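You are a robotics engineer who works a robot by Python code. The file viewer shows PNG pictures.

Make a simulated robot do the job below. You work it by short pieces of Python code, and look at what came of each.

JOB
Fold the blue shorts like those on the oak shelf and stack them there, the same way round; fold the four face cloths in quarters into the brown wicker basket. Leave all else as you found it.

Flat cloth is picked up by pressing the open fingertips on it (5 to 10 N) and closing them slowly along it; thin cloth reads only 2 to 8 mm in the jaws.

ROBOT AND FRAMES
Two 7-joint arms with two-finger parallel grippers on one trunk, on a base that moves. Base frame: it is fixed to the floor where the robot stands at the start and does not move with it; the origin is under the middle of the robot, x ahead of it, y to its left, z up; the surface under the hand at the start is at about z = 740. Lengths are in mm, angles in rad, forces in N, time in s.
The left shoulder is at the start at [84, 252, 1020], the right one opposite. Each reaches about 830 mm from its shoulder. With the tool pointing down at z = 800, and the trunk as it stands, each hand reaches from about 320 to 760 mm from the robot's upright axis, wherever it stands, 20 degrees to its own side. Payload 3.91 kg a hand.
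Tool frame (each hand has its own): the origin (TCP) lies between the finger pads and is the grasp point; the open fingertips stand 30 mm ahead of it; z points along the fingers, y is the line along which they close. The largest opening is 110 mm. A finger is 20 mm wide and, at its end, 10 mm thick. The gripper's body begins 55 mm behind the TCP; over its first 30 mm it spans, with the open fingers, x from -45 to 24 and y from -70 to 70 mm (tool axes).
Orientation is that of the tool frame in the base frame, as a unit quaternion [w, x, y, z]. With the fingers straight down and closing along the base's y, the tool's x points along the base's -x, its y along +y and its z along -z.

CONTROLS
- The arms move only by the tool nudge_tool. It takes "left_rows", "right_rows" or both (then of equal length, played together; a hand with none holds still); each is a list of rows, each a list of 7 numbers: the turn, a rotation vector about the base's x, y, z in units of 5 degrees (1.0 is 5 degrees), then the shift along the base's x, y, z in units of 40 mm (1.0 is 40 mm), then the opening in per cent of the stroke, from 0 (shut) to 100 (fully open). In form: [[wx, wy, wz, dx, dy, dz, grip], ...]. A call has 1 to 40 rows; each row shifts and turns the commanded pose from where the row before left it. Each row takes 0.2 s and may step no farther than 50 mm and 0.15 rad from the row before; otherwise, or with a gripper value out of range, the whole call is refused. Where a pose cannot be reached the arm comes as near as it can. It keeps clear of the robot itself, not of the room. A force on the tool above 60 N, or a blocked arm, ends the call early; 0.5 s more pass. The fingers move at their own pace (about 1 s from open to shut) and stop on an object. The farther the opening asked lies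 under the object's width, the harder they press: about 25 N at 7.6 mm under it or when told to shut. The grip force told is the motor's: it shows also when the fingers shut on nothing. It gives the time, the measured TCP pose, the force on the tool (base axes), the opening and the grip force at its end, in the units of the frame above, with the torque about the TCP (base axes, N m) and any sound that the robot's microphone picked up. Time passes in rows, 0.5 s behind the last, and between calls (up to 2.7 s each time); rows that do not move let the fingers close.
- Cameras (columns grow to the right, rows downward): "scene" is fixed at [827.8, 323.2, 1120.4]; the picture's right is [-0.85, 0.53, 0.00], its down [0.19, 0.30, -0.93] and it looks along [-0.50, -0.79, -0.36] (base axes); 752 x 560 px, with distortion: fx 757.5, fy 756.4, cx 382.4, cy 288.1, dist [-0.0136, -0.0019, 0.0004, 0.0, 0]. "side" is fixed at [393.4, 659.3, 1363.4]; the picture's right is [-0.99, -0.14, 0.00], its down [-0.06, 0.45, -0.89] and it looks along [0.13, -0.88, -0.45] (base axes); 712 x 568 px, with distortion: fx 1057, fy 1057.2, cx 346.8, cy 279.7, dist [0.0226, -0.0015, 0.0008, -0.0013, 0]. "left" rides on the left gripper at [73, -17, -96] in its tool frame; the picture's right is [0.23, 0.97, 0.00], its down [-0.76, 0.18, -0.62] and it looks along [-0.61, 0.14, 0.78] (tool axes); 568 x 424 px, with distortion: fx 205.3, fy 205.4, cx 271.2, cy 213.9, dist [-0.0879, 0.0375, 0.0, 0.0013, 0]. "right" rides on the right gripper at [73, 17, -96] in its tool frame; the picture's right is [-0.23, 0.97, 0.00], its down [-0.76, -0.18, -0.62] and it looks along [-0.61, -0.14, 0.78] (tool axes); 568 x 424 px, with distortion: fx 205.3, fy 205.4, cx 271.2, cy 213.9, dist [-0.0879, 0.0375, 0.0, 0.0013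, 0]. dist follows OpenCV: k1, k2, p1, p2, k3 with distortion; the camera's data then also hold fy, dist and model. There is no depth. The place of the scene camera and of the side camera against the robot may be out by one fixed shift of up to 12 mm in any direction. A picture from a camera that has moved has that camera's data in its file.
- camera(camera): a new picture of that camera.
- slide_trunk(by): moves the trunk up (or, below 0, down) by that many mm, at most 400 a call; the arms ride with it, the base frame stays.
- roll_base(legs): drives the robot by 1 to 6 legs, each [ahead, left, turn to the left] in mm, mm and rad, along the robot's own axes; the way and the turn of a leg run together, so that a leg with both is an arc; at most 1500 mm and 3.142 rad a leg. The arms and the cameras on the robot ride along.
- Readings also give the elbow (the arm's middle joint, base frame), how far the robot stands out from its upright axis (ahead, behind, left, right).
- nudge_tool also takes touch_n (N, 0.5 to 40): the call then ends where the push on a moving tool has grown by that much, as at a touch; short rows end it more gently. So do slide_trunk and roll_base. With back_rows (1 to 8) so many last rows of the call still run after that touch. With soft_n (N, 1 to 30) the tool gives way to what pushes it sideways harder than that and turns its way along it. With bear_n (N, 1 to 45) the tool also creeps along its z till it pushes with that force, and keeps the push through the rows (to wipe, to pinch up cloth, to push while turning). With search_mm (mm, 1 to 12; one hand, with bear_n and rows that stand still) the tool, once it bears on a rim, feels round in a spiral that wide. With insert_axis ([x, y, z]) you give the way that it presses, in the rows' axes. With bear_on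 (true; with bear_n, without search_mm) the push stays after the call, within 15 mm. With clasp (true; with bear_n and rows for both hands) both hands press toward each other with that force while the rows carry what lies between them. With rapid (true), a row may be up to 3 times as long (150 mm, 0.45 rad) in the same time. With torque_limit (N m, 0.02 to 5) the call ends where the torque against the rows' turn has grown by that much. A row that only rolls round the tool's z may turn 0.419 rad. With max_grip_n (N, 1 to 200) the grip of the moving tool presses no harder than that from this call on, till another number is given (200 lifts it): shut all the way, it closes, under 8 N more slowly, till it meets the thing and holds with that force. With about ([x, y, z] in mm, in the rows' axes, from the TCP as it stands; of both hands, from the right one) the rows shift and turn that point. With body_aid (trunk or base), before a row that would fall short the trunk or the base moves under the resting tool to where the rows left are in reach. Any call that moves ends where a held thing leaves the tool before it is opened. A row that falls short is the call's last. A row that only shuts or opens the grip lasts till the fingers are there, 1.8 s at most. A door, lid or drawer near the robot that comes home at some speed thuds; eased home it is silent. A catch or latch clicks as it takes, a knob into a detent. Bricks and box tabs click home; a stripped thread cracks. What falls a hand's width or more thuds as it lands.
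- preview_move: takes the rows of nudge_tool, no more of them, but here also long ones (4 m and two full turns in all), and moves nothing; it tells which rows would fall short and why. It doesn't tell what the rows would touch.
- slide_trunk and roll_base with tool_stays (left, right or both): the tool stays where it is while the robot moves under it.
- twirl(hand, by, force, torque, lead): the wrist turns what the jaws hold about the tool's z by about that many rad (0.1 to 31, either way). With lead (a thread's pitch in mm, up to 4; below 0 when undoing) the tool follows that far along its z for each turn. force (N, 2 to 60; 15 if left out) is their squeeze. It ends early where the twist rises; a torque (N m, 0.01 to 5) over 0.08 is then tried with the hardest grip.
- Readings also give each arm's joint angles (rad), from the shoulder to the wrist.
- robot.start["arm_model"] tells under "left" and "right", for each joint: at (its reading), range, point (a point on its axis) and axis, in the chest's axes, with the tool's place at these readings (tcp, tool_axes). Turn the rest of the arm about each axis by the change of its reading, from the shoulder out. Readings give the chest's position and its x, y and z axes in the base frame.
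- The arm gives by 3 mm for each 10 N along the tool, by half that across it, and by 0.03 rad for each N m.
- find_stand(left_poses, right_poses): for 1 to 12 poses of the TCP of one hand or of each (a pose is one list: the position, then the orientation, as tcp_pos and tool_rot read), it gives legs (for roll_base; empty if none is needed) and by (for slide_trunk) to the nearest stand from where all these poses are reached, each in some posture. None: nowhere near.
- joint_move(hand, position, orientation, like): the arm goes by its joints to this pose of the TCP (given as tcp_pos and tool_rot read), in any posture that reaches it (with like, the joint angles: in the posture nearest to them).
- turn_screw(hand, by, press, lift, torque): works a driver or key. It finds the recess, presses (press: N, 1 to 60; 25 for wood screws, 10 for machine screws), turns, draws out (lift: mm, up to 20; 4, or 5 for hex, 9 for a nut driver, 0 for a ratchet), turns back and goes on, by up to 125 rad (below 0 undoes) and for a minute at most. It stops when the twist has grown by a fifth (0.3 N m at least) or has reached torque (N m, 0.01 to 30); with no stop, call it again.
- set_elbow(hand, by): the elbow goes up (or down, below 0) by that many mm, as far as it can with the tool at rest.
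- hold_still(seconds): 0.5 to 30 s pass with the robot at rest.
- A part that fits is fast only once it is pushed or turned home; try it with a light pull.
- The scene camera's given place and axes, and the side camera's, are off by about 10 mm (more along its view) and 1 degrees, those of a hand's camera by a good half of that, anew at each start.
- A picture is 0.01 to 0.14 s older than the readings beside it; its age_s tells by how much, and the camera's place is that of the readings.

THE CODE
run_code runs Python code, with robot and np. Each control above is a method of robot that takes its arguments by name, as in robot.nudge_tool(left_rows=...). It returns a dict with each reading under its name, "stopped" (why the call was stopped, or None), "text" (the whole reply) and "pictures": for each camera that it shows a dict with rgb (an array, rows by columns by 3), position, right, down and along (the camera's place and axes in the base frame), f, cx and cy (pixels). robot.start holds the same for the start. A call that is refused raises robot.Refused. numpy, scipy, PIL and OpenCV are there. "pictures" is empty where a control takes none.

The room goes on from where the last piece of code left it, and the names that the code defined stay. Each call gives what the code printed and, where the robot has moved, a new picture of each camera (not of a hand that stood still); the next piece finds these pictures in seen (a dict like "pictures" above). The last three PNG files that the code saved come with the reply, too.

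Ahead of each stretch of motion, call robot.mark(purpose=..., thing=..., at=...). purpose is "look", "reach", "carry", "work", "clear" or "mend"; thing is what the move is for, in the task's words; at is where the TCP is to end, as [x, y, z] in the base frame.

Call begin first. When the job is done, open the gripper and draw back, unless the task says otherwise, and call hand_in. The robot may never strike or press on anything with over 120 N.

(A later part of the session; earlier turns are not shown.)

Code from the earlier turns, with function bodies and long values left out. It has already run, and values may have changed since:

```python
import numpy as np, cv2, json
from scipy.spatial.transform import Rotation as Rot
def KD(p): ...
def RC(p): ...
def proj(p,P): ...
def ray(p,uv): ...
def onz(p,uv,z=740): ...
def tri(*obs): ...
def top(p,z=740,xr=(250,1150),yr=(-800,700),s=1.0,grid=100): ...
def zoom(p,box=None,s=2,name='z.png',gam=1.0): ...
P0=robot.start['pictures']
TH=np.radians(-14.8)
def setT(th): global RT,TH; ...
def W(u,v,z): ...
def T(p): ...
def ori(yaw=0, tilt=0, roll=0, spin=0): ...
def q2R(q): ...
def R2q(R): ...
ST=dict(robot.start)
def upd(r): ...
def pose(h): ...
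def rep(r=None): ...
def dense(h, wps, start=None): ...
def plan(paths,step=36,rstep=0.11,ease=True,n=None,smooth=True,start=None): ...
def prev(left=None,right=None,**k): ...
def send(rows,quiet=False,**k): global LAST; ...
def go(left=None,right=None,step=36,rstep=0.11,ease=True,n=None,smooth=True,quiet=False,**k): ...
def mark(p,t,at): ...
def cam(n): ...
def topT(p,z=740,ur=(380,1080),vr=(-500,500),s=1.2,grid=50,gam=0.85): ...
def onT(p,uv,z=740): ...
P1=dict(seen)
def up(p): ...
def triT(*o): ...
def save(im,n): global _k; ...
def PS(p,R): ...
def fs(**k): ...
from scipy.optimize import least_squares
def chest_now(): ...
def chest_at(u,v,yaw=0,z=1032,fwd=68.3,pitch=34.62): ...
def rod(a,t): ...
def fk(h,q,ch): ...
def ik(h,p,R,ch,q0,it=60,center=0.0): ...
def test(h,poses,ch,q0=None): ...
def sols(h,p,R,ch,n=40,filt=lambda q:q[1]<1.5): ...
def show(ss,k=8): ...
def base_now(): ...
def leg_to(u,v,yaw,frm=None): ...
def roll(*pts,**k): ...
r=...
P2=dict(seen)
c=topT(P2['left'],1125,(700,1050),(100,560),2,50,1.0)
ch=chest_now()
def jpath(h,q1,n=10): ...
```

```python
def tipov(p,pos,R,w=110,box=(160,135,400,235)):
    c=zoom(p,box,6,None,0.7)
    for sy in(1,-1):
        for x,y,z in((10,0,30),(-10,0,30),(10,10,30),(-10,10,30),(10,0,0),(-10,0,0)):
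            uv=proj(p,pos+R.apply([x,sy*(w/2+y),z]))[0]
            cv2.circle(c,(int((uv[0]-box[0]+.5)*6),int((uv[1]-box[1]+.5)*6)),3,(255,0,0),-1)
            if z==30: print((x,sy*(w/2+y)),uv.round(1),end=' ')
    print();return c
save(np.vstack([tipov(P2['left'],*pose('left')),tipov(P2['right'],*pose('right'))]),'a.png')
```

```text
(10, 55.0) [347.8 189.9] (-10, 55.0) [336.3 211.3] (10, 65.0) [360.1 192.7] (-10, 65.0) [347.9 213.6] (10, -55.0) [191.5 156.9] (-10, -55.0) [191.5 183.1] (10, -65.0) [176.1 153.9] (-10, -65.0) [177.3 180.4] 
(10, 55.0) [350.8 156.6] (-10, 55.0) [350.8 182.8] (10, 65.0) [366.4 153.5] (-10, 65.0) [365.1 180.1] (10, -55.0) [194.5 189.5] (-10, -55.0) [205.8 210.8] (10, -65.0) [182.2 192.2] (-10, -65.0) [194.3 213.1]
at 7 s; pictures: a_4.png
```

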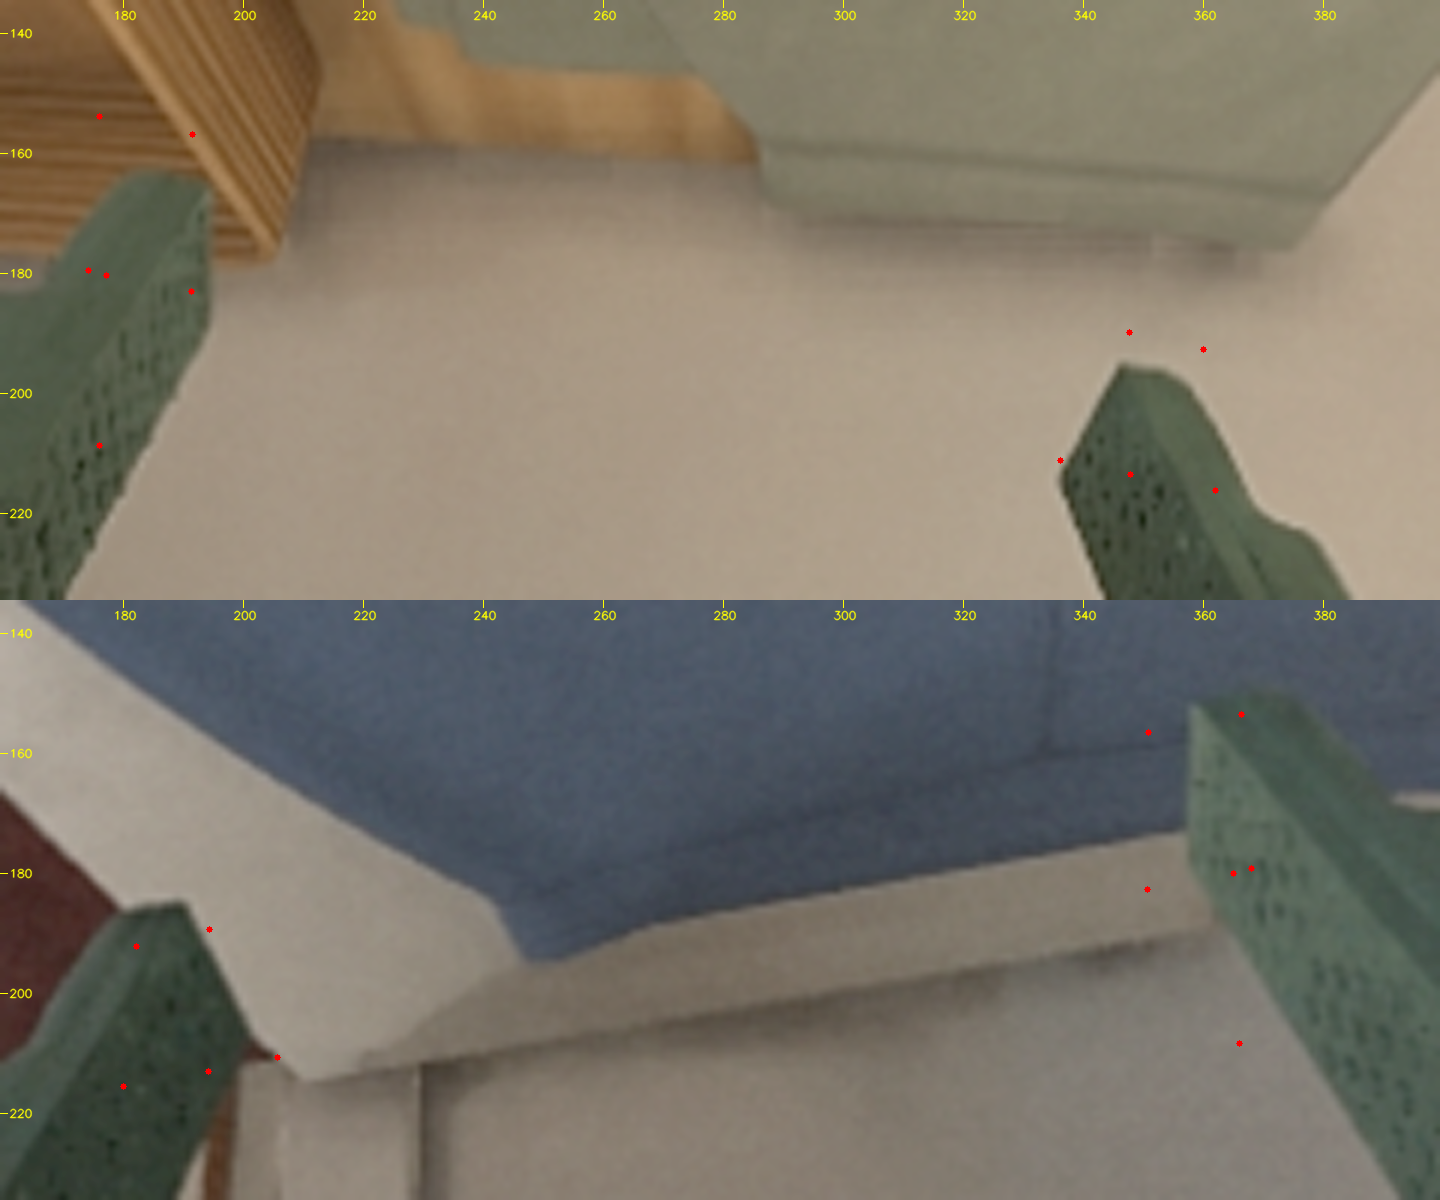

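```python
CAL={k:np.zeros(6) for k in('left','right','scene','side')}
def cor(p,name,x=None):
    x=CAL[name] if x is None else x;q=dict(p);M=RC(p)
    M2=Rot.from_rotvec(x[:3]).as_matrix()@M
    q['right'],q['down'],q['along']=M2;q['position']=np.array(p['position'])+x[3:]@M;return q
OBS={ # name:(on cloth plane?,[(pics,cam,uv)])
'hemLi':(1,[(P0,'left',(109,30)),(P0,'right',(427,50)),(P1,'side',(430,451)),(P0,'scene',(446,405))]),
'hemRi':(1,[(P0,'right',(373,48)),(P1,'side',(454,413)),(P0,'scene',(418,372))]),
'hemRo':(1,[(P0,'right',(151,37)),(P1,'side',(520,293)),(P0,'scene',(350,279))]),
'hemLo':(1,[(P0,'left',(321,146))]),
'crotch':(1,[(P0,'left',(86,161)),(P1,'right',(274,117)),(P2,'right',(347,14)),(P1,'side',(273,394)),(P0,'scene',(246,415))]),
'wmid':(1,[(P1,'left',(199,73)),(P1,'right',(270,198)),(P2,'right',(334.5,160)),(P1,'side',(93,350))]),
'wR':(1,[(P1,'left',(149,88)),(P2,'right',(247.5,195)),(P1,'side',(137,266))]),
'wL':(1,[(P1,'left',(262,97)),(P1,'right',(335,211)),(P2,'right',(423,168))]),
'tabFR':(2,[(P1,'side',(549,297)),(P0,'scene',(367,278))]),
'tabBR':(2,[(P1,'side',(143,225)),(P1,'left',(126,103)),(P2,'right',(210,214.5))]),
'topFL':(0,[(P1,'left',(481,181)),(P2,'left',(498,32))]),
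'topFR':(0,[(P1,'left',(328,161)),(P2,'left',(210,28))]),
'topBL':(0,[(P1,'left',(396,225)),(P2,'left',(375,176))]),
'lowFR':(0,[(P1,'left',(337,150)),(P2,'left',(219,4))]),
'legBR':(0,[(P1,'left',(305,204)),(P2,'left',(237,145))]),
'rimBL':(0,[(P1,'left',(276,225)),(P2,'left',(205,177))]),
'baskBR':(0,[(P1,'left',(116,122)),(P1,'side',(186,60))]),
}
TIPS={'left':[((10,55),(346.5,194.5)),((-10,55),(336,214.5)),((10,-55),(195,165)),((-10,-55),(194.5,188.5))],
'right':[((10,55),(358,151.5)),((-10,55),(357.5,178.5)),((10,-55),(190.5,184.5)),((-10,-55),(201.5,207.5))]}
TP={h:(P2[h],)+pose(h) for h in TIPS}
def bundle():
    names=list(OBS);X0=[]
    for n in names:
        f,o=OBS[n]
        X0.append(onz(o[0][0][o[0][1]],o[0][2],743)[0] if f else tri(*[(a[b],c) for a,b,c in o])[0])
    cams=list(CAL)
    def res(x,pr=False):
        c={k:x[6*i:6*i+6]*[.01,.01,.01,1,1,1] for i,k in enumerate(cams)};X=x[25:].reshape(-1,3);r=[(x[24]-743)/2]
        for k in cams:
            s=(0.6,4) if k in('left','right') else (1.0,9)
            r+=list(np.degrees(c[k][:3])/s[0])+list(c[k][3:]/s[1])
        for n,P in zip(names,X):
            f,o=OBS[n]
            if f: r.append((P[2]-(x[24] if f==1 else x[24]-3))/1.0)
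            for a,b,uv in o:
                p=cor(a[b],b,c[b]);e=proj(p,P)[0]-uv;sg=np.hypot(0.8,2.5*p['f']/np.linalg.norm(P-p['position']))
                r+=list(e/sg)
                if pr: print(n,b,e.round(1),end='; ')
        for h in TIPS:
            p,pos,R=TP[h];p=cor(p,h,c[h])
            for (tx,ty),uv in TIPS[h]: r+=list((proj(p,pos+R.apply([tx,ty,30]))[0]-uv)/1.0)
        return np.array(r)
    s=least_squares(res,np.r_[np.zeros(24),743,np.ravel(X0)]);x=s.x
    for i,k in enumerate(cams): CAL[k]=x[6*i:6*i+6]*[.01,.01,.01,1,1,1];print(k,np.degrees(CAL[k][:3]).round(2),CAL[k][3:].round(1))
    print('z',x[24],'cost',s.cost,len(s.fun))
    for n,P in zip(names,x[25:].reshape(-1,3)): print(n,T(P))
bundle()
def C(pics,n): return cor(pics[n],n)
a=topT(C(P0,'left'),743,(400,1050),(-470,470),0.9);b=topT(C(P1,'left'),743,(400,1050),(-470,470),0.9)
c=topT(C(P1,'side'),743,(400,1050),(-470,470),0.9);d=topT(C(P1,'right'),743,(400,1050),(-470,470),0.9)
save(np.vstack([np.hstack([a,b]),np.hstack([c,d])]),'t.png')
```

```text
left [-0.23 -0.17 -0.84] [-1.5 -2.6 -4.4]
right [-0.64  0.72  1.05] [1.7 3.  9.6]
scene [ 0.58 -0.81  0.51] [2.5 1.8 2.9]
side [ 0.19 -0.49 -0.24] [3.1 0.3 2.2]
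z 743.7592046692334 cost 21.39205043221248 141
hemLi [455.3 -73.6 743.4]
hemRi [ 455.1 -144.1  743.6]
hemRo [ 454.2 -425.5  744.1]
hemLo [454.6 208.7 743.8]
crotch [ 642.8 -105.6  743.6]
wmid [ 869.4 -105.1  744.1]
wR [ 937.7 -305.1  743.9]
wL [942.7  89.6 744.4]
tabFR [ 423.1 -438.3  740.6]
tabBR [1008.8 -435.   740.5]
topFL [ 753.4  527.8 1115.3]
topFR [ 755.6  253.5 1108.9]
topBL [1026.8  539.3 1108.4]
lowFR [ 742.3  264.8 1094.7]
legBR [ 953.1  245.6 1108.8]
rimBL [ 999.6  176.  1160.2]
baskBR [ 735.2 -133.7 1084.1]
at 7 s; pictures: t_5.png
```

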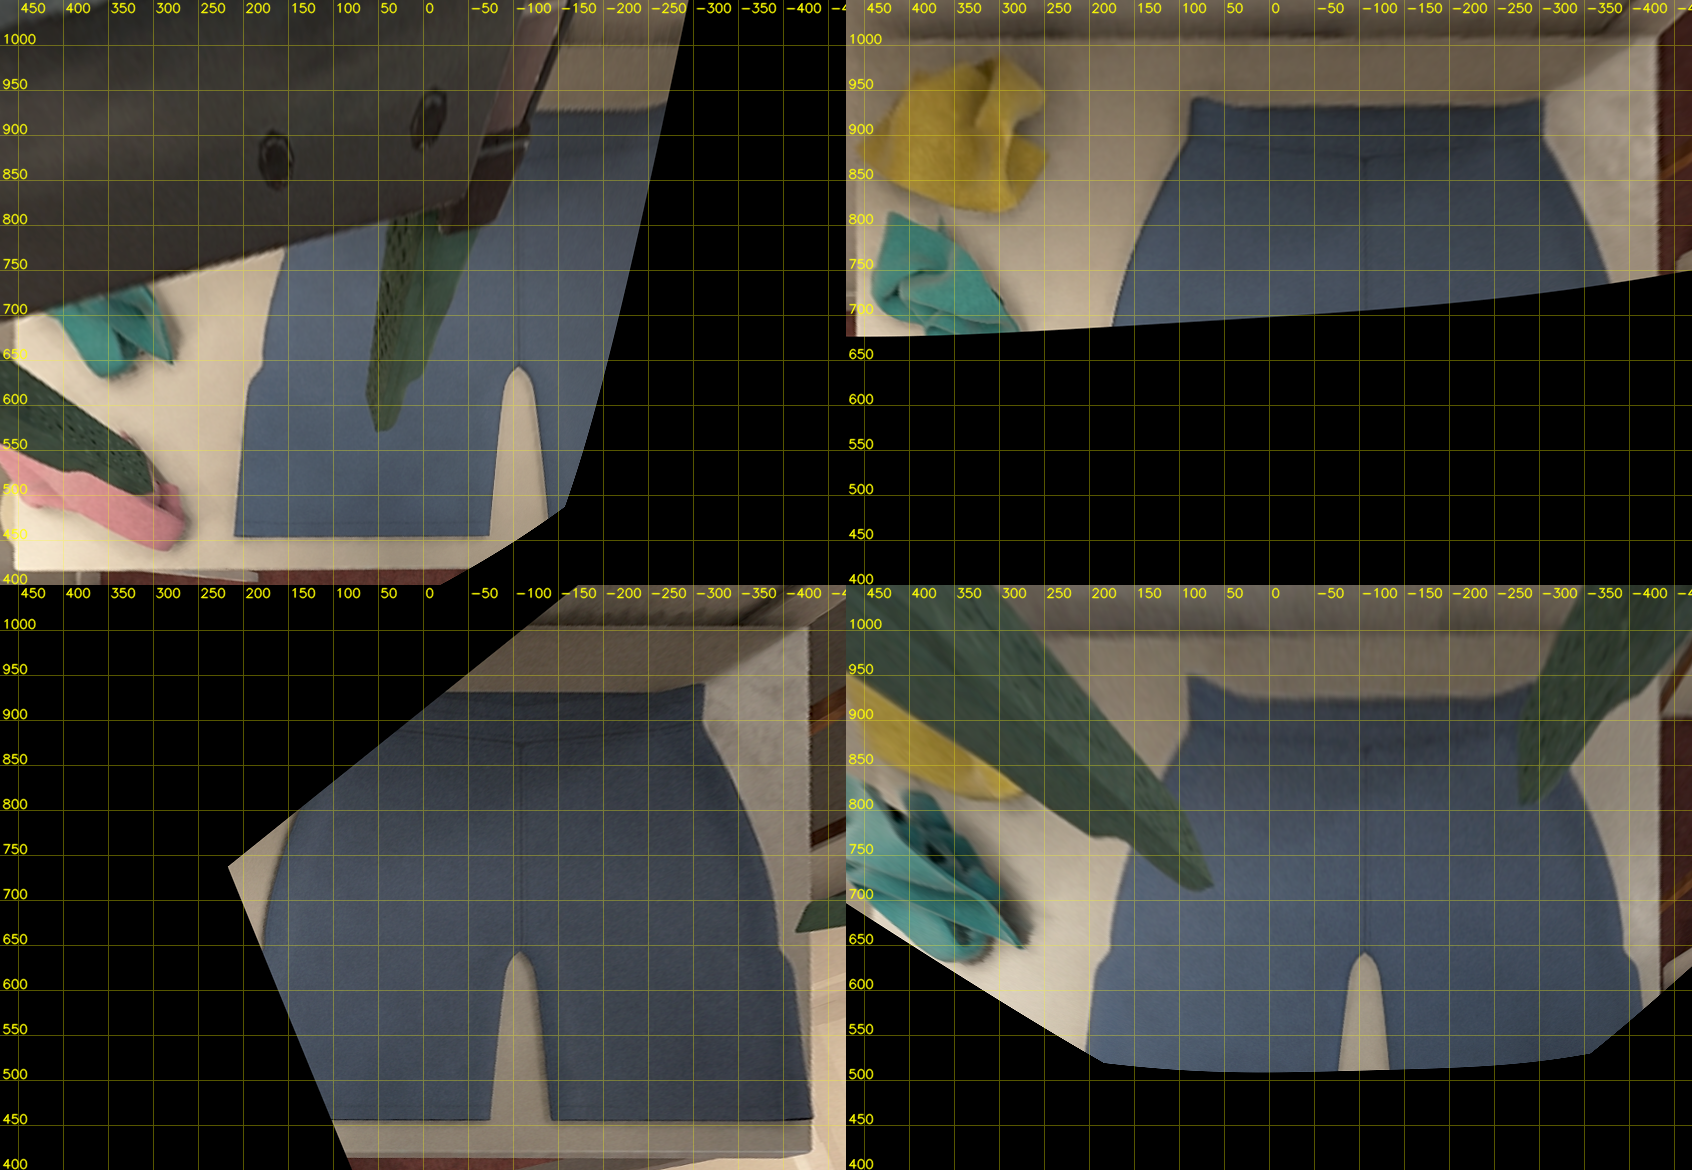

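```python
def segd(a,b,c,d):
    t=np.linspace(0,1,25)[:,None];A=a+(b-a)*t;B=c+(d-c)*t
    return np.linalg.norm(A[:,None]-B[None],axis=2).min()
def armd(ql,qr,ch):
    tl,_,pl,_=fk('left',ql,ch);tr,_,pr,_=fk('right',qr,ch)
    L=[pl[1],pl[3],pl[5],tl];R_=[pr[1],pr[3],pr[5],tr]
    return np.array([[segd(L[i],L[i+1],R_[j],R_[j+1]) for j in range(3)] for i in range(3)]).round()
QL=np.array([2.15,0.4,-1.5,1.6,1.5,-1.4,1.2]);QR=np.array([2.12,0.6,-1.45,1.8,1.1,-1.39,1.15])
for st,l,r_ in(((150,60),(W(905,60,770),ori(-10,40)),(W(480,178,772),ori(0,-8))),
               ((150,-200),(W(905,-275,770),ori(-25,42)),(W(480,-395,772),ori(0,-8))),
               ((150,-230),(W(905,-275,770),ori(-20,42)),(W(480,-395,772),ori(0,-8)))):
    ch=chest_at(*st);ql=test('left',[l],ch,QL);qr=test('right',[r_],ch,QR);print(armd(ql,qr,ch))
ch0=(np.array(robot.start['chest position']),np.array(robot.start['chest axes']).T)
_,_,pts,_=fk('left',robot.start['left_joint angles'],ch0)
p=C(P0,'side');print('wrist px',proj(p,pts[[3,4,5]]).round(),'mm/px',np.linalg.norm(pts[[3,4,5]]-p['position'],axis=1)/1057)
```

```text
left [905.  60. 770.] err 0.0 0.0 q [ 2.03  0.03 -1.67  0.87  0.98 -0.9   0.92] elbow [564. 291. 969.] wrist [785.  81. 916.]
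right [480. 178. 772.] err 0.1 0.0 q [ 2.06 -0.11 -1.66  1.72  1.58 -1.48  1.83] elbow [ 560. -125.  981.] wrist [506. 178. 960.]
[[416. 117. 117.]
 [311. 122. 122.]
 [312. 263. 298.]]
left [ 905. -275.  770.] err 0.0 0.0 q [ 1.99 -0.15 -1.6   0.62  1.12 -0.75  0.51] elbow [553. -29. 960.] wrist [ 790. -221.  911.]
right [ 480. -395.  772.] err 0.0 0.0 q [ 1.91  0.92 -1.52  2.42  1.48 -1.6   1.49] elbow [ 452. -699.  962.] wrist [ 506. -395.  960.]
[[489. 369. 369.]
 [533. 315. 315.]
 [574. 336. 336.]]
left [ 905. -275.  770.] err 0.1 0.0 q [ 2.   -0.06 -1.63  0.77  1.03 -0.79  0.71] elbow [560. -27. 962.] wrist [ 785. -232.  911.]
right [ 480. -395.  772.] err 0.0 0.0 q [ 1.91  0.81 -1.52  2.39  1.48 -1.61  1.58] elbow [ 477. -702.  956.] wrist [ 506. -395.  960.]
[[499. 372. 372.]
 [559. 310. 310.]
 [559. 327. 327.]]
wrist px [[422. 483.]
 [346. 330.]
 [340. 138.]] mm/px [0.42235852 0.48772218 0.65692306]
at 7 s; pictures: none, as the robot has not moved
```

```python
ch=chest_now()
pR,RR=W(485,170,860),ori(0,-5)
q,e,er,pts=ik('right',pR,RR,ch,[2.2,0.0,-1.6,1.7,1.58,-1.6,1.8]);print(q.round(2),e);jpath('right',q);qR=q
print(armd(ST['left_joint angles'],q,ch))
```

```text
[ 2.2  -0.08 -1.5   1.78  1.69 -1.6   1.88] 0.1
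0.0 tcp [ 640. -201.  960.] z [ 0.42  0.   -0.91] elbow [ 363. -418. 1229.] wrist [ 560. -201. 1132.]
0.1 tcp [ 637. -291.  969.] z [ 0.44  0.02 -0.9 ] elbow [ 305. -473. 1185.] wrist [ 553. -294. 1140.]
0.2 tcp [ 626. -343.  946.] z [ 0.44  0.12 -0.89] elbow [ 270. -509. 1117.] wrist [ 543. -365. 1116.]
0.3 tcp [ 622. -347.  904.] z [ 0.4   0.28 -0.87] elbow [ 264. -523. 1037.] wrist [ 545. -400. 1070.]
0.4 tcp [ 630. -304.  864.] z [ 0.33  0.46 -0.82] elbow [ 290. -515.  962.] wrist [ 567. -392. 1020.]
0.5 tcp [ 642. -222.  842.] z [ 0.21  0.62 -0.76] elbow [ 343. -485.  905.] wrist [ 603. -340.  986.]
0.6 tcp [ 644. -119.  843.] z [ 0.03  0.7  -0.71] elbow [ 411. -436.  876.] wrist [ 638. -253.  979.]
0.7 tcp [624. -14. 859.] z [-0.15  0.67 -0.73] elbow [ 480. -371.  881.] wrist [ 651. -142.  997.]
0.8 tcp [581.  75. 874.] z [-0.26  0.53 -0.81] elbow [ 534. -295.  914.] wrist [ 631.  -24. 1028.]
0.9 tcp [529. 138. 875.] z [-0.25  0.29 -0.92] elbow [ 564. -213.  969.] wrist [ 577.   84. 1051.]
1.0 tcp [485. 170. 860.] z [-0.09 -0.   -1.  ] elbow [ 564. -132. 1030.] wrist [ 502.  170. 1049.]
[[496. 267. 267.]
 [611. 325. 325.]
 [584. 400. 400.]]
at 7 s; pictures: none, as the robot has not moved
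```

```python
def jmove(h,p,R,q):
    r=upd(robot.joint_move(hand=h,position=[float(x) for x in p],orientation=R2q(R),like=[float(x) for x in q]));rep(r);return r
mark('reach','blue shorts, left hem corner',pR)
r=jmove('right',pR,RR,qR);print(ST['stands out'])
```

```text
t 12.8 stopped: None
  left uvz [ 744.5  344.9 1315. ] z [ 0.55 -0.13 -0.83] y [ 0.22  0.97 -0.  ] F [-0.  -1.  -0.8] w 110.0 gf 0.0 elb [ 460.   436.1 1231.8] q [ 2.89  0.46 -1.26  0.81  1.53 -1.88  0.19]
  right uvz [485.1 170.  859.6] z [-0.09 -0.   -1.  ] y [ 0.  1. -0.] F [ 0.2 -0.3  0.3] w 110.0 gf 0.0 elb [ 564.3 -131.3 1020.8] q [ 2.17 -0.09 -1.48  1.78  1.67 -1.64  1.88]
[640.0, 320.0, 450.0, 310.0]
at 13 s; pictures: scene, right, side
```

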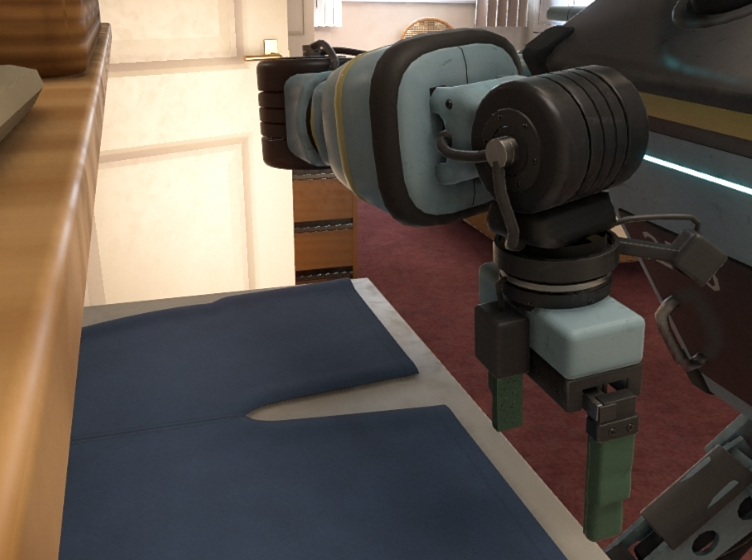

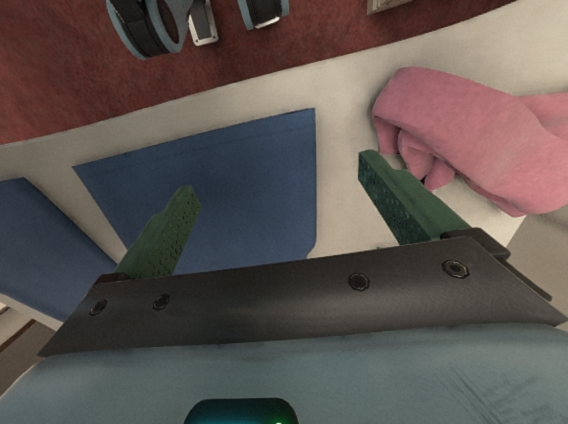

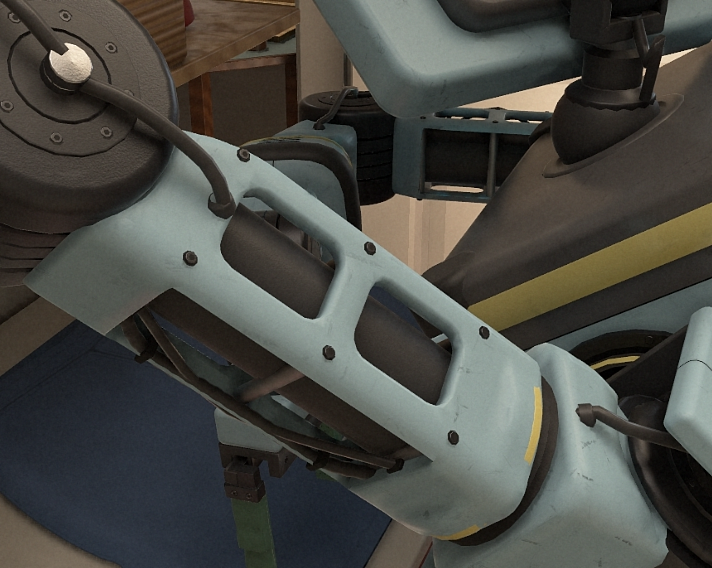

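```python
P3=dict(seen);p=C(P3,'right')
print('hem',onT(p,[(315,108),(72,166),(22,178)],744))
for z in(100,200,300): print('base front',z,onT(p,[(265,27),(205,43)],z))
for v in(60,): 
    d=ray(p,(150,56))[0]@RT;o=p['position']@RT;print('knee',(o+d*(v-o[1])/d[1]).round())
print('dresser',onT(p,[(368,14)],0))
zoom(P3['right'],(80,0,420,130),4,'a.png',0.7)
```

```text
hem [[ 454.5  213.4  744. ]
 [ 451.1  -66.8  744. ]
 [ 451.8 -139.5  744. ]]
base front 100 [[258.8 167.  100. ]
 [251.6 -39.7 100. ]]
base front 200 [[278.7 169.2 200. ]
 [272.3 -13.3 200. ]]
base front 300 [[298.6 171.5 300. ]
 [293.1  13.2 300. ]]
knee [373.  60. 704.]
dresser [[287.1 519.8   0. ]]
at 13 s; pictures: a_6.png
```

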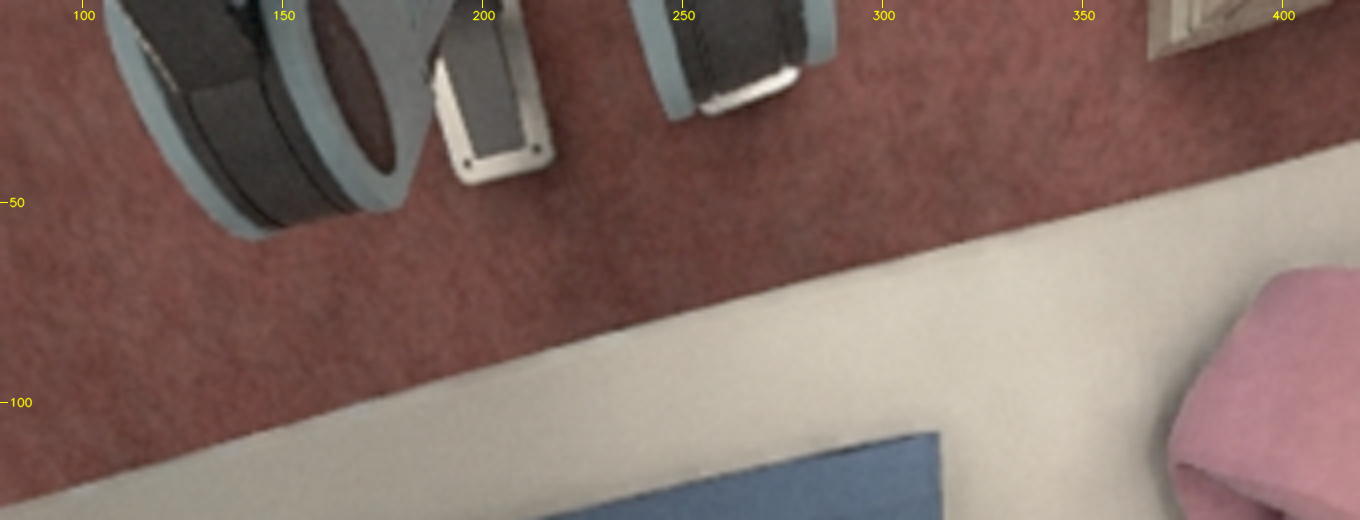

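```python
def still(g,n): return [[0,0,0,0,0,0,float(g)] for _ in range(n)]
def closing(g0,n=8,pre=0,post=2): 
    return still(g0,pre)+[[0,0,0,0,0,0,float(g)] for g in np.linspace(g0,0,n+1)[1:]]+still(0,post)
mark('reach','blue shorts, left hem corner',W(471,174,774))
go(right=[(W(471,174,781),ori(0,0),46)],step=25)
r=send({'right_rows':still(46,5)},bear_n=7)
print(r['text'])
r=send({'right_rows':closing(46,7)},bear_n=7)
```

```text
t 14.1 stopped: None
  left uvz [ 744.7  345.  1314.8] z [ 0.54 -0.13 -0.83] y [ 0.22  0.97 -0.  ] F [ 0.3 -1.4 -0.7] w 110.0 gf 0.0 elb [ 459.6  436.9 1232. ] q [ 2.89  0.46 -1.26  0.81  1.53 -1.88  0.19]
  right uvz [471.1 174.3 781. ] z [-0.  0. -1.] y [0. 1. 0.] F [ 0.1 -0.3 -0.2] w 51.0 gf 0.1 elb [ 559.5 -121.1  988. ] q [ 2.08 -0.12 -1.65  1.83  1.47 -1.52  1.96]
t 15.3 stopped: None
  left uvz [ 744.1  344.5 1315.5] z [ 0.55 -0.13 -0.83] y [ 0.22  0.97 -0.  ] F [ 0.2 -1.3 -0.7] w 110.0 gf 0.0 elb [ 459.6  436.9 1232. ] q [ 2.89  0.46 -1.26  0.81  1.53 -1.88  0.19]
  right uvz [471.4 174.1 772.7] z [-0.  0. -1.] y [0. 1. 0.] F [-0.2 -0.8  7.2] w 50.9 gf 0.0 elb [ 559.3 -120.9  982.8] q [ 2.06 -0.12 -1.67  1.83  1.45 -1.52  1.96]
time: 15.3
left_tcp_pos: [807.4, 143.0, 1315.5]
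left_tool_rot: [0.284, 0.229, 0.928, -0.071]
left_contact_force: [-0.1, -1.3, -0.7]
left_mean force: [-0.2, -1.42, -0.62]
left_torque: [0.12, -0.05, 0.1]
left_gripper_width: 110.0
left_gripper_force: 0.0
left_joint angles: [2.89, 0.463, -1.257, 0.813, 1.527, -1.88, 0.192]
left_elbow: [556.0, 305.0, 1232.0]
right_tcp_pos: [500.2, 47.9, 772.7]
right_tool_rot: [-0.002, 0.13, 0.992, 0.001]
right_contact_force: [-0.4, -0.7, 7.2]
right_mean force: [-0.14, -0.11, 1.33]
right_torque: [-0.09, 0.05, 0.01]
right_gripper_width: 50.9
right_gripper_force: 0.0
right_joint angles: [2.065, -0.115, -1.667, 1.826, 1.449, -1.515, 1.955]
right_elbow: [509.9, -259.8, 982.8]
right joints allow a turn about the tool's z of: [1.047, -4.887]
trunk travel left (down, up): [-281.0, 234.0]
robot x, y, heading: [160.9, 19.9, -0.252]
stands out: [640.0, 320.0, 450.0, 310.0]
chest position: [225.2, 3.3, 1032.5]
chest axes: [[0.7972, -0.2064, -0.5673], [0.2507, 0.9681, 0.0002], [0.5492, -0.1424, 0.8235]]
t 18.5 stopped: None
  left uvz [ 744.2  344.6 1315.4] z [ 0.55 -0.13 -0.83] y [ 0.22  0.97 -0.  ] F [ 0.2 -1.3 -0.8] w 110.0 gf 0.1 elb [ 459.6  436.9 1232. ] q [ 2.89  0.46 -1.26  0.81  1.53 -1.88  0.19]
  right uvz [471.9 174.2 772.8] z [-0. -0. -1.] y [-0.01  1.   -0.  ] F [ 0.1 -1.4  7.5] w 11.0 gf 22.6 elb [ 559.3 -120.9  982.8] q [ 2.06 -0.12 -1.67  1.82  1.45 -1.52  1.95]
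at 19 s; pictures: scene, right, side
```

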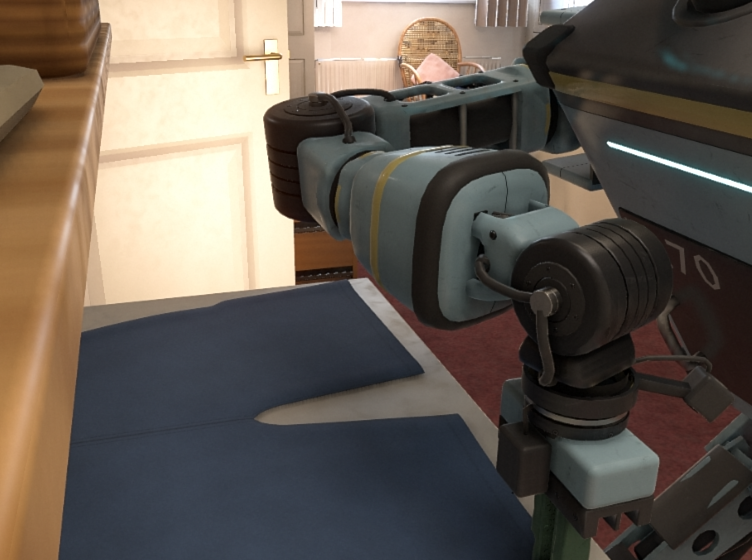

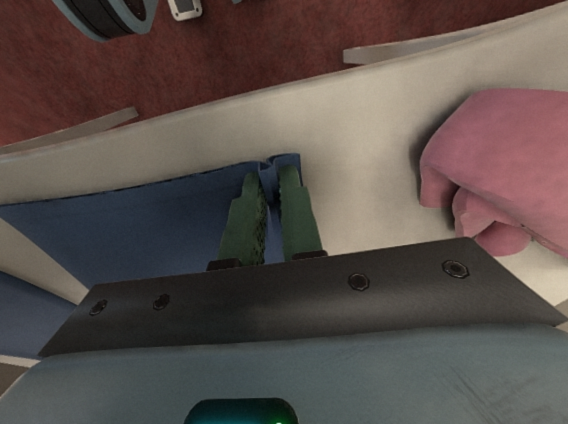

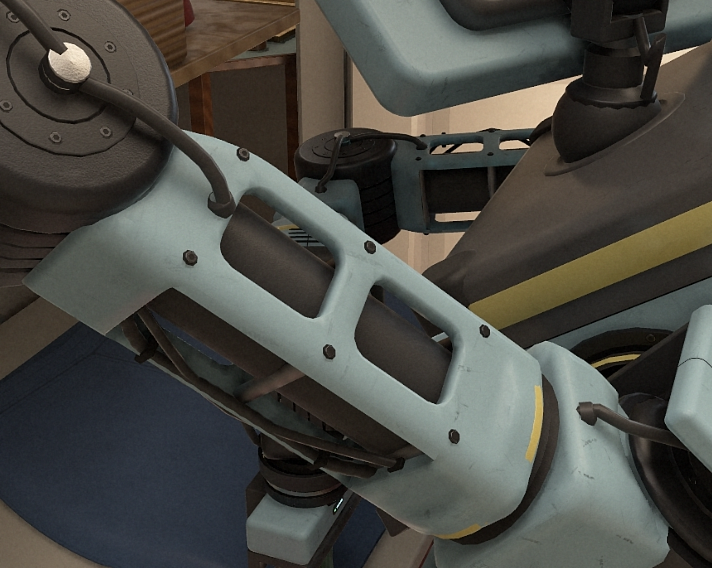

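```python
P4=dict(seen)
zoom(P4['right'],(150,120,350,260),6,'a.png',0.6)
a=topT(C(P4,'scene'),744,(400,1000),(-470,300),1);b=topT(C(P4,'side'),744,(400,1000),(-470,300),1)
save(np.hstack([a,b]),'t.png')
```

```text
at 19 s; pictures: a_7.png, t_8.png
```

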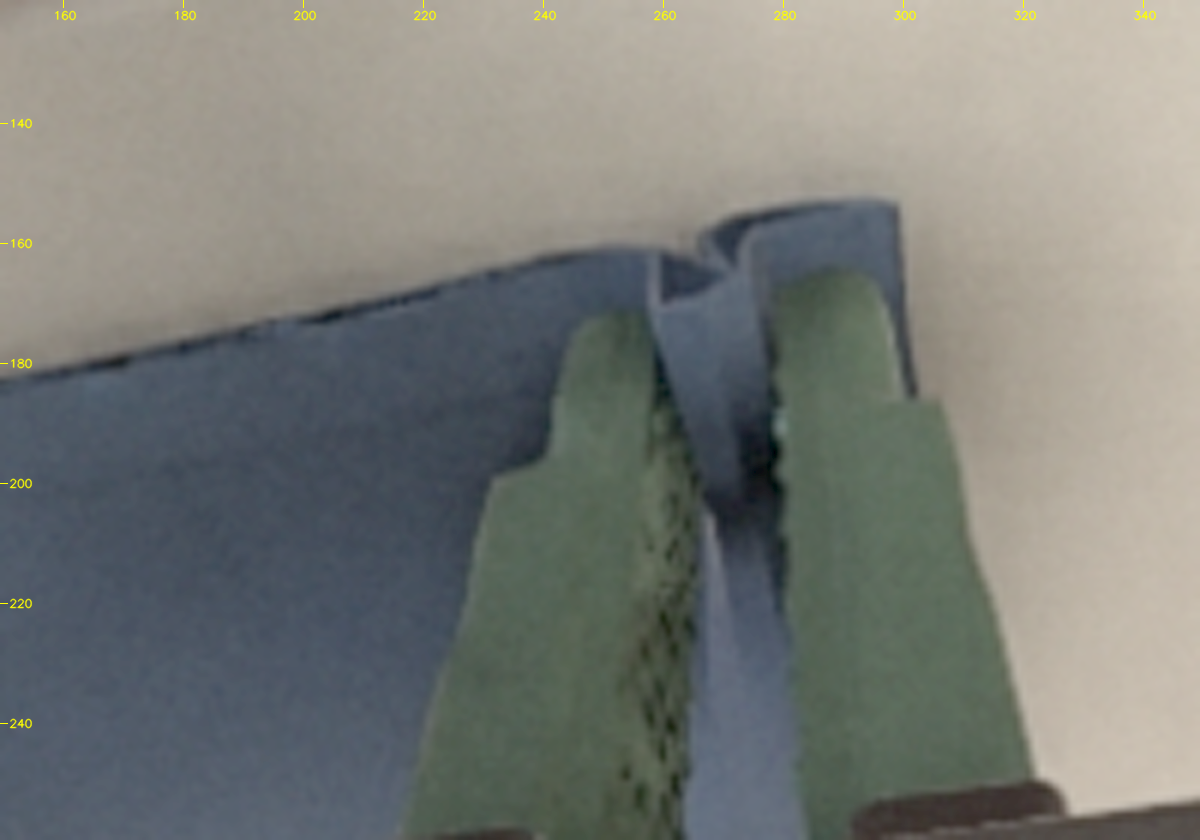

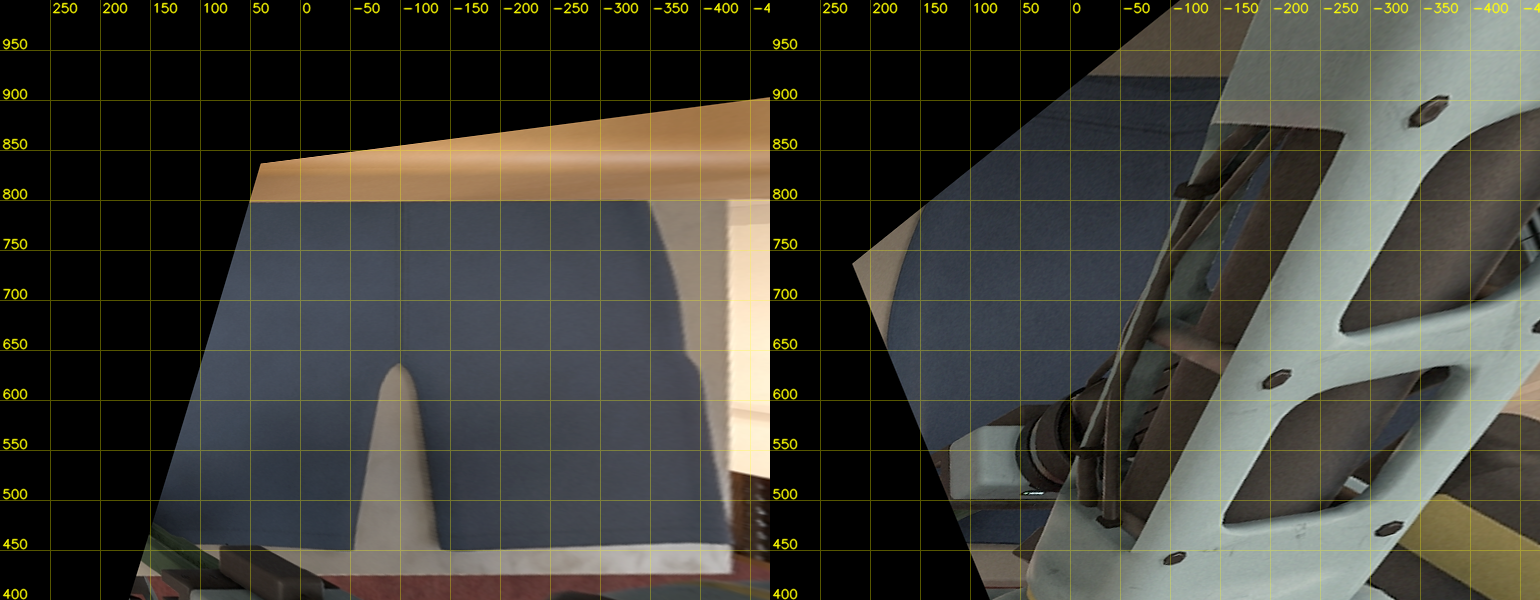

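```python
L=[(W(650,340,1230),ori(-10,34),100),(W(610,310,1090),ori(-8,32),90),(W(640,240,930),ori(-5,32),70),(W(830,85,830),ori(-3,38),50)]
Rr=[(W(472,150,830),None,0),(W(472,85,885),None,0),(W(472,50,900),None,0),(W(472,45,902),None,0)]
r=prev(L,Rr)
ql=test('left',[w[:2] for w in L],chest_now())
if 'fall short' not in r['text']:
    mark('reach','blue shorts, left waist corner',L[-1][0]);go(L,Rr)
```

```text
21 rows: every row is in reach
left [ 650.  340. 1230.] err 0.0 0.0 q [ 2.76  0.83 -1.18  1.62  1.67 -1.89  0.68] elbow [ 429.  540. 1167.] wrist [ 545.  358. 1388.]
left [ 610.  310. 1090.] err 0.0 0.0 q [ 2.57  1.01 -1.22  2.14  1.65 -1.73  1.01] elbow [ 413.  580. 1108.] wrist [ 510.  324. 1251.]
left [640. 240. 930.] err 0.1 0.0 q [ 2.3   0.86 -1.46  2.28  1.22 -1.54  1.33] elbow [ 468.  547. 1054.] wrist [ 540.  249. 1091.]
left [830.  85. 830.] err 0.0 0.0 q [ 2.11  0.23 -1.6   1.38  0.9  -1.24  1.23] elbow [562. 360. 999.] wrist [713.  91. 980.]
t 23.5 stopped: None
  left uvz [830.1  84.8 830. ] z [ 0.61 -0.03 -0.79] y [0.05 1.   0.  ] F [ 0.4 -1.5 -1. ] w 53.9 gf 0.0 elb [562.7 359.8 998.8] q [ 2.11  0.22 -1.6   1.38  0.9  -1.25  1.23]
  right uvz [471.6  44.9 899.2] z [-0. -0. -1.] y [-0.01  1.   -0.  ] F [ 0.4 -0.2 -0.2] w 10.4 gf 21.8 elb [ 562.9 -247.5 1048. ] q [ 2.24  0.26 -1.39  2.21  1.74 -1.69  1.96]
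at 24 s; pictures: scene, right, left, side
```

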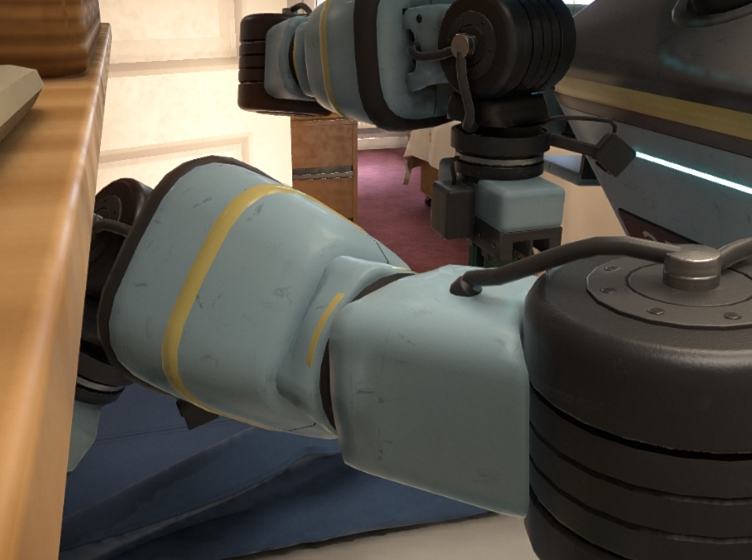

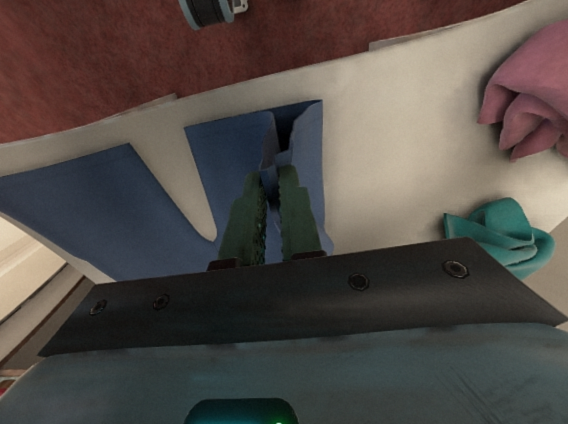

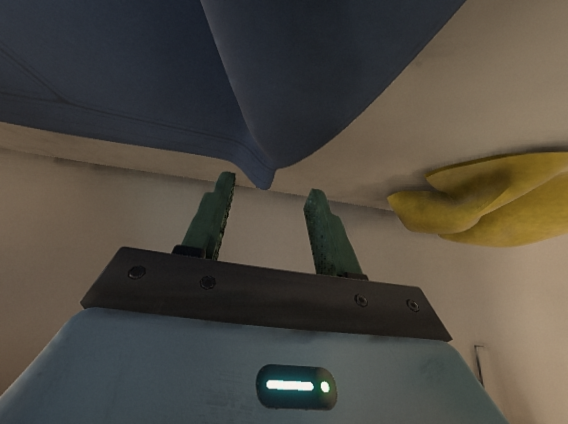

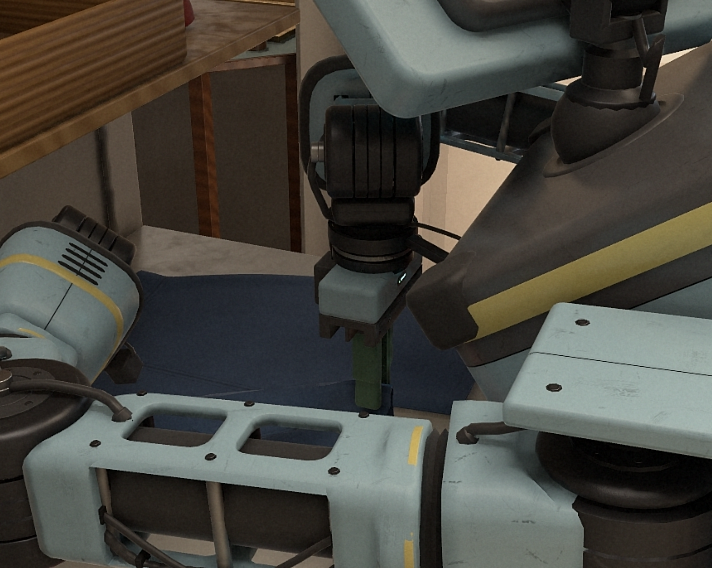

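```python
P5=dict(seen)
zoom(P5['left'],(130,0,480,240),4,'a.png',0.55)
a=topT(C(P5,'left'),744,(700,1020),(-200,300),2,50,0.6)
save(a,'t.png')
zoom(P5['scene'],(50,380,560,560),2.5,'b.png',0.6)
```

```text
at 24 s; pictures: a_9.png, t_10.png, b_11.png
```

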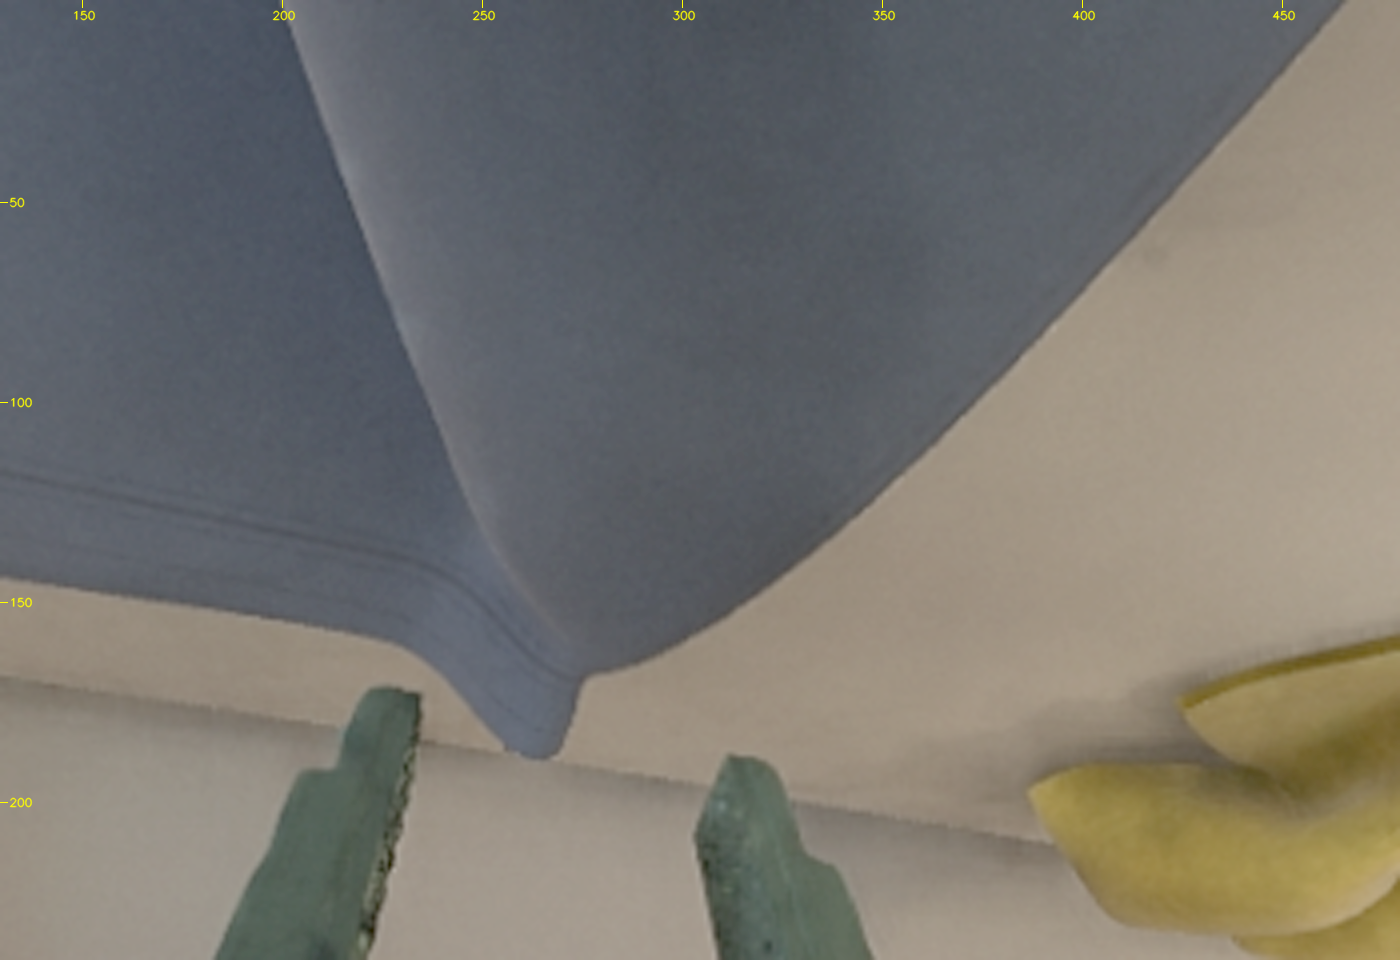

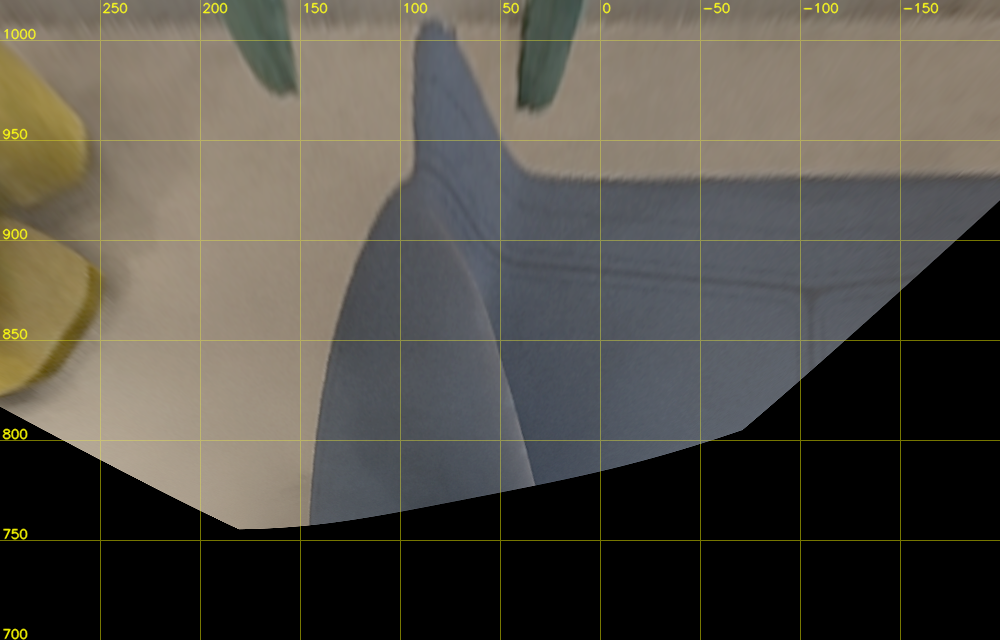

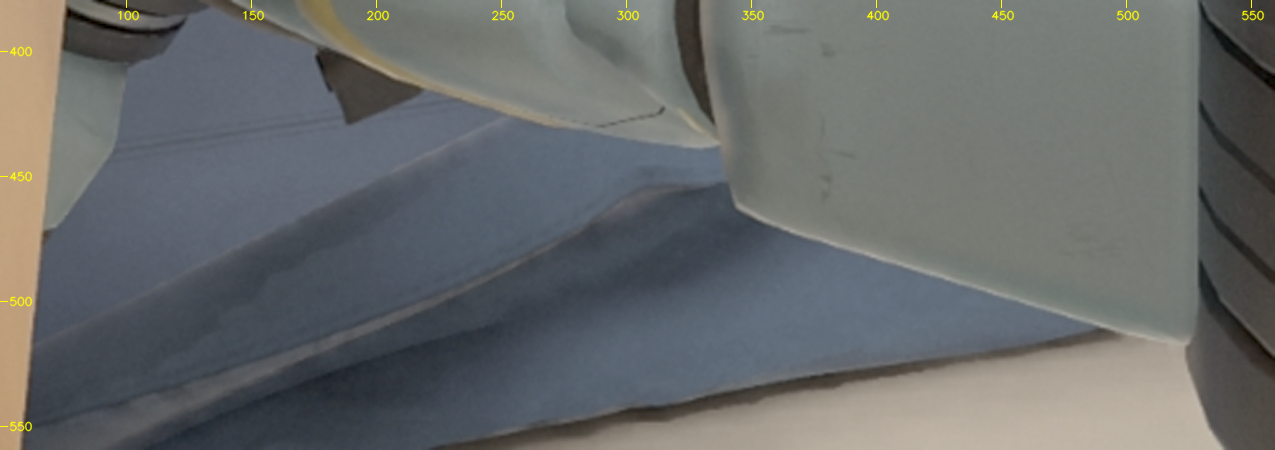

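```python
L=[(W(888,62,803),ori(-3,34),78),(W(903,61,778),ori(-3,34),78)]
r=prev(L)
if 'fall short' not in r['text']:
    mark('reach','blue shorts, left waist corner',L[-1][0]);go(L,step=22)
```

```text
4 rows: every row is in reach
t 25.1 stopped: None
  left uvz [902.6  61.8 779. ] z [ 0.56 -0.03 -0.83] y [0.05 1.   0.  ] F [-0.4 -0.8  0.3] w 86.0 gf 0.0 elb [558.8 260.5 970. ] q [ 2.02 -0.07 -1.55  0.71  1.   -1.05  0.87]
  right uvz [471.3  45.1 899.4] z [-0. -0. -1.] y [-0.01  1.   -0.  ] F [ 0.2 -0.3 -0.3] w 10.4 gf 21.0 elb [ 562.6 -246.5 1048. ] q [ 2.24  0.26 -1.39  2.21  1.74 -1.69  1.96]
at 25 s; pictures: scene, left, side
```

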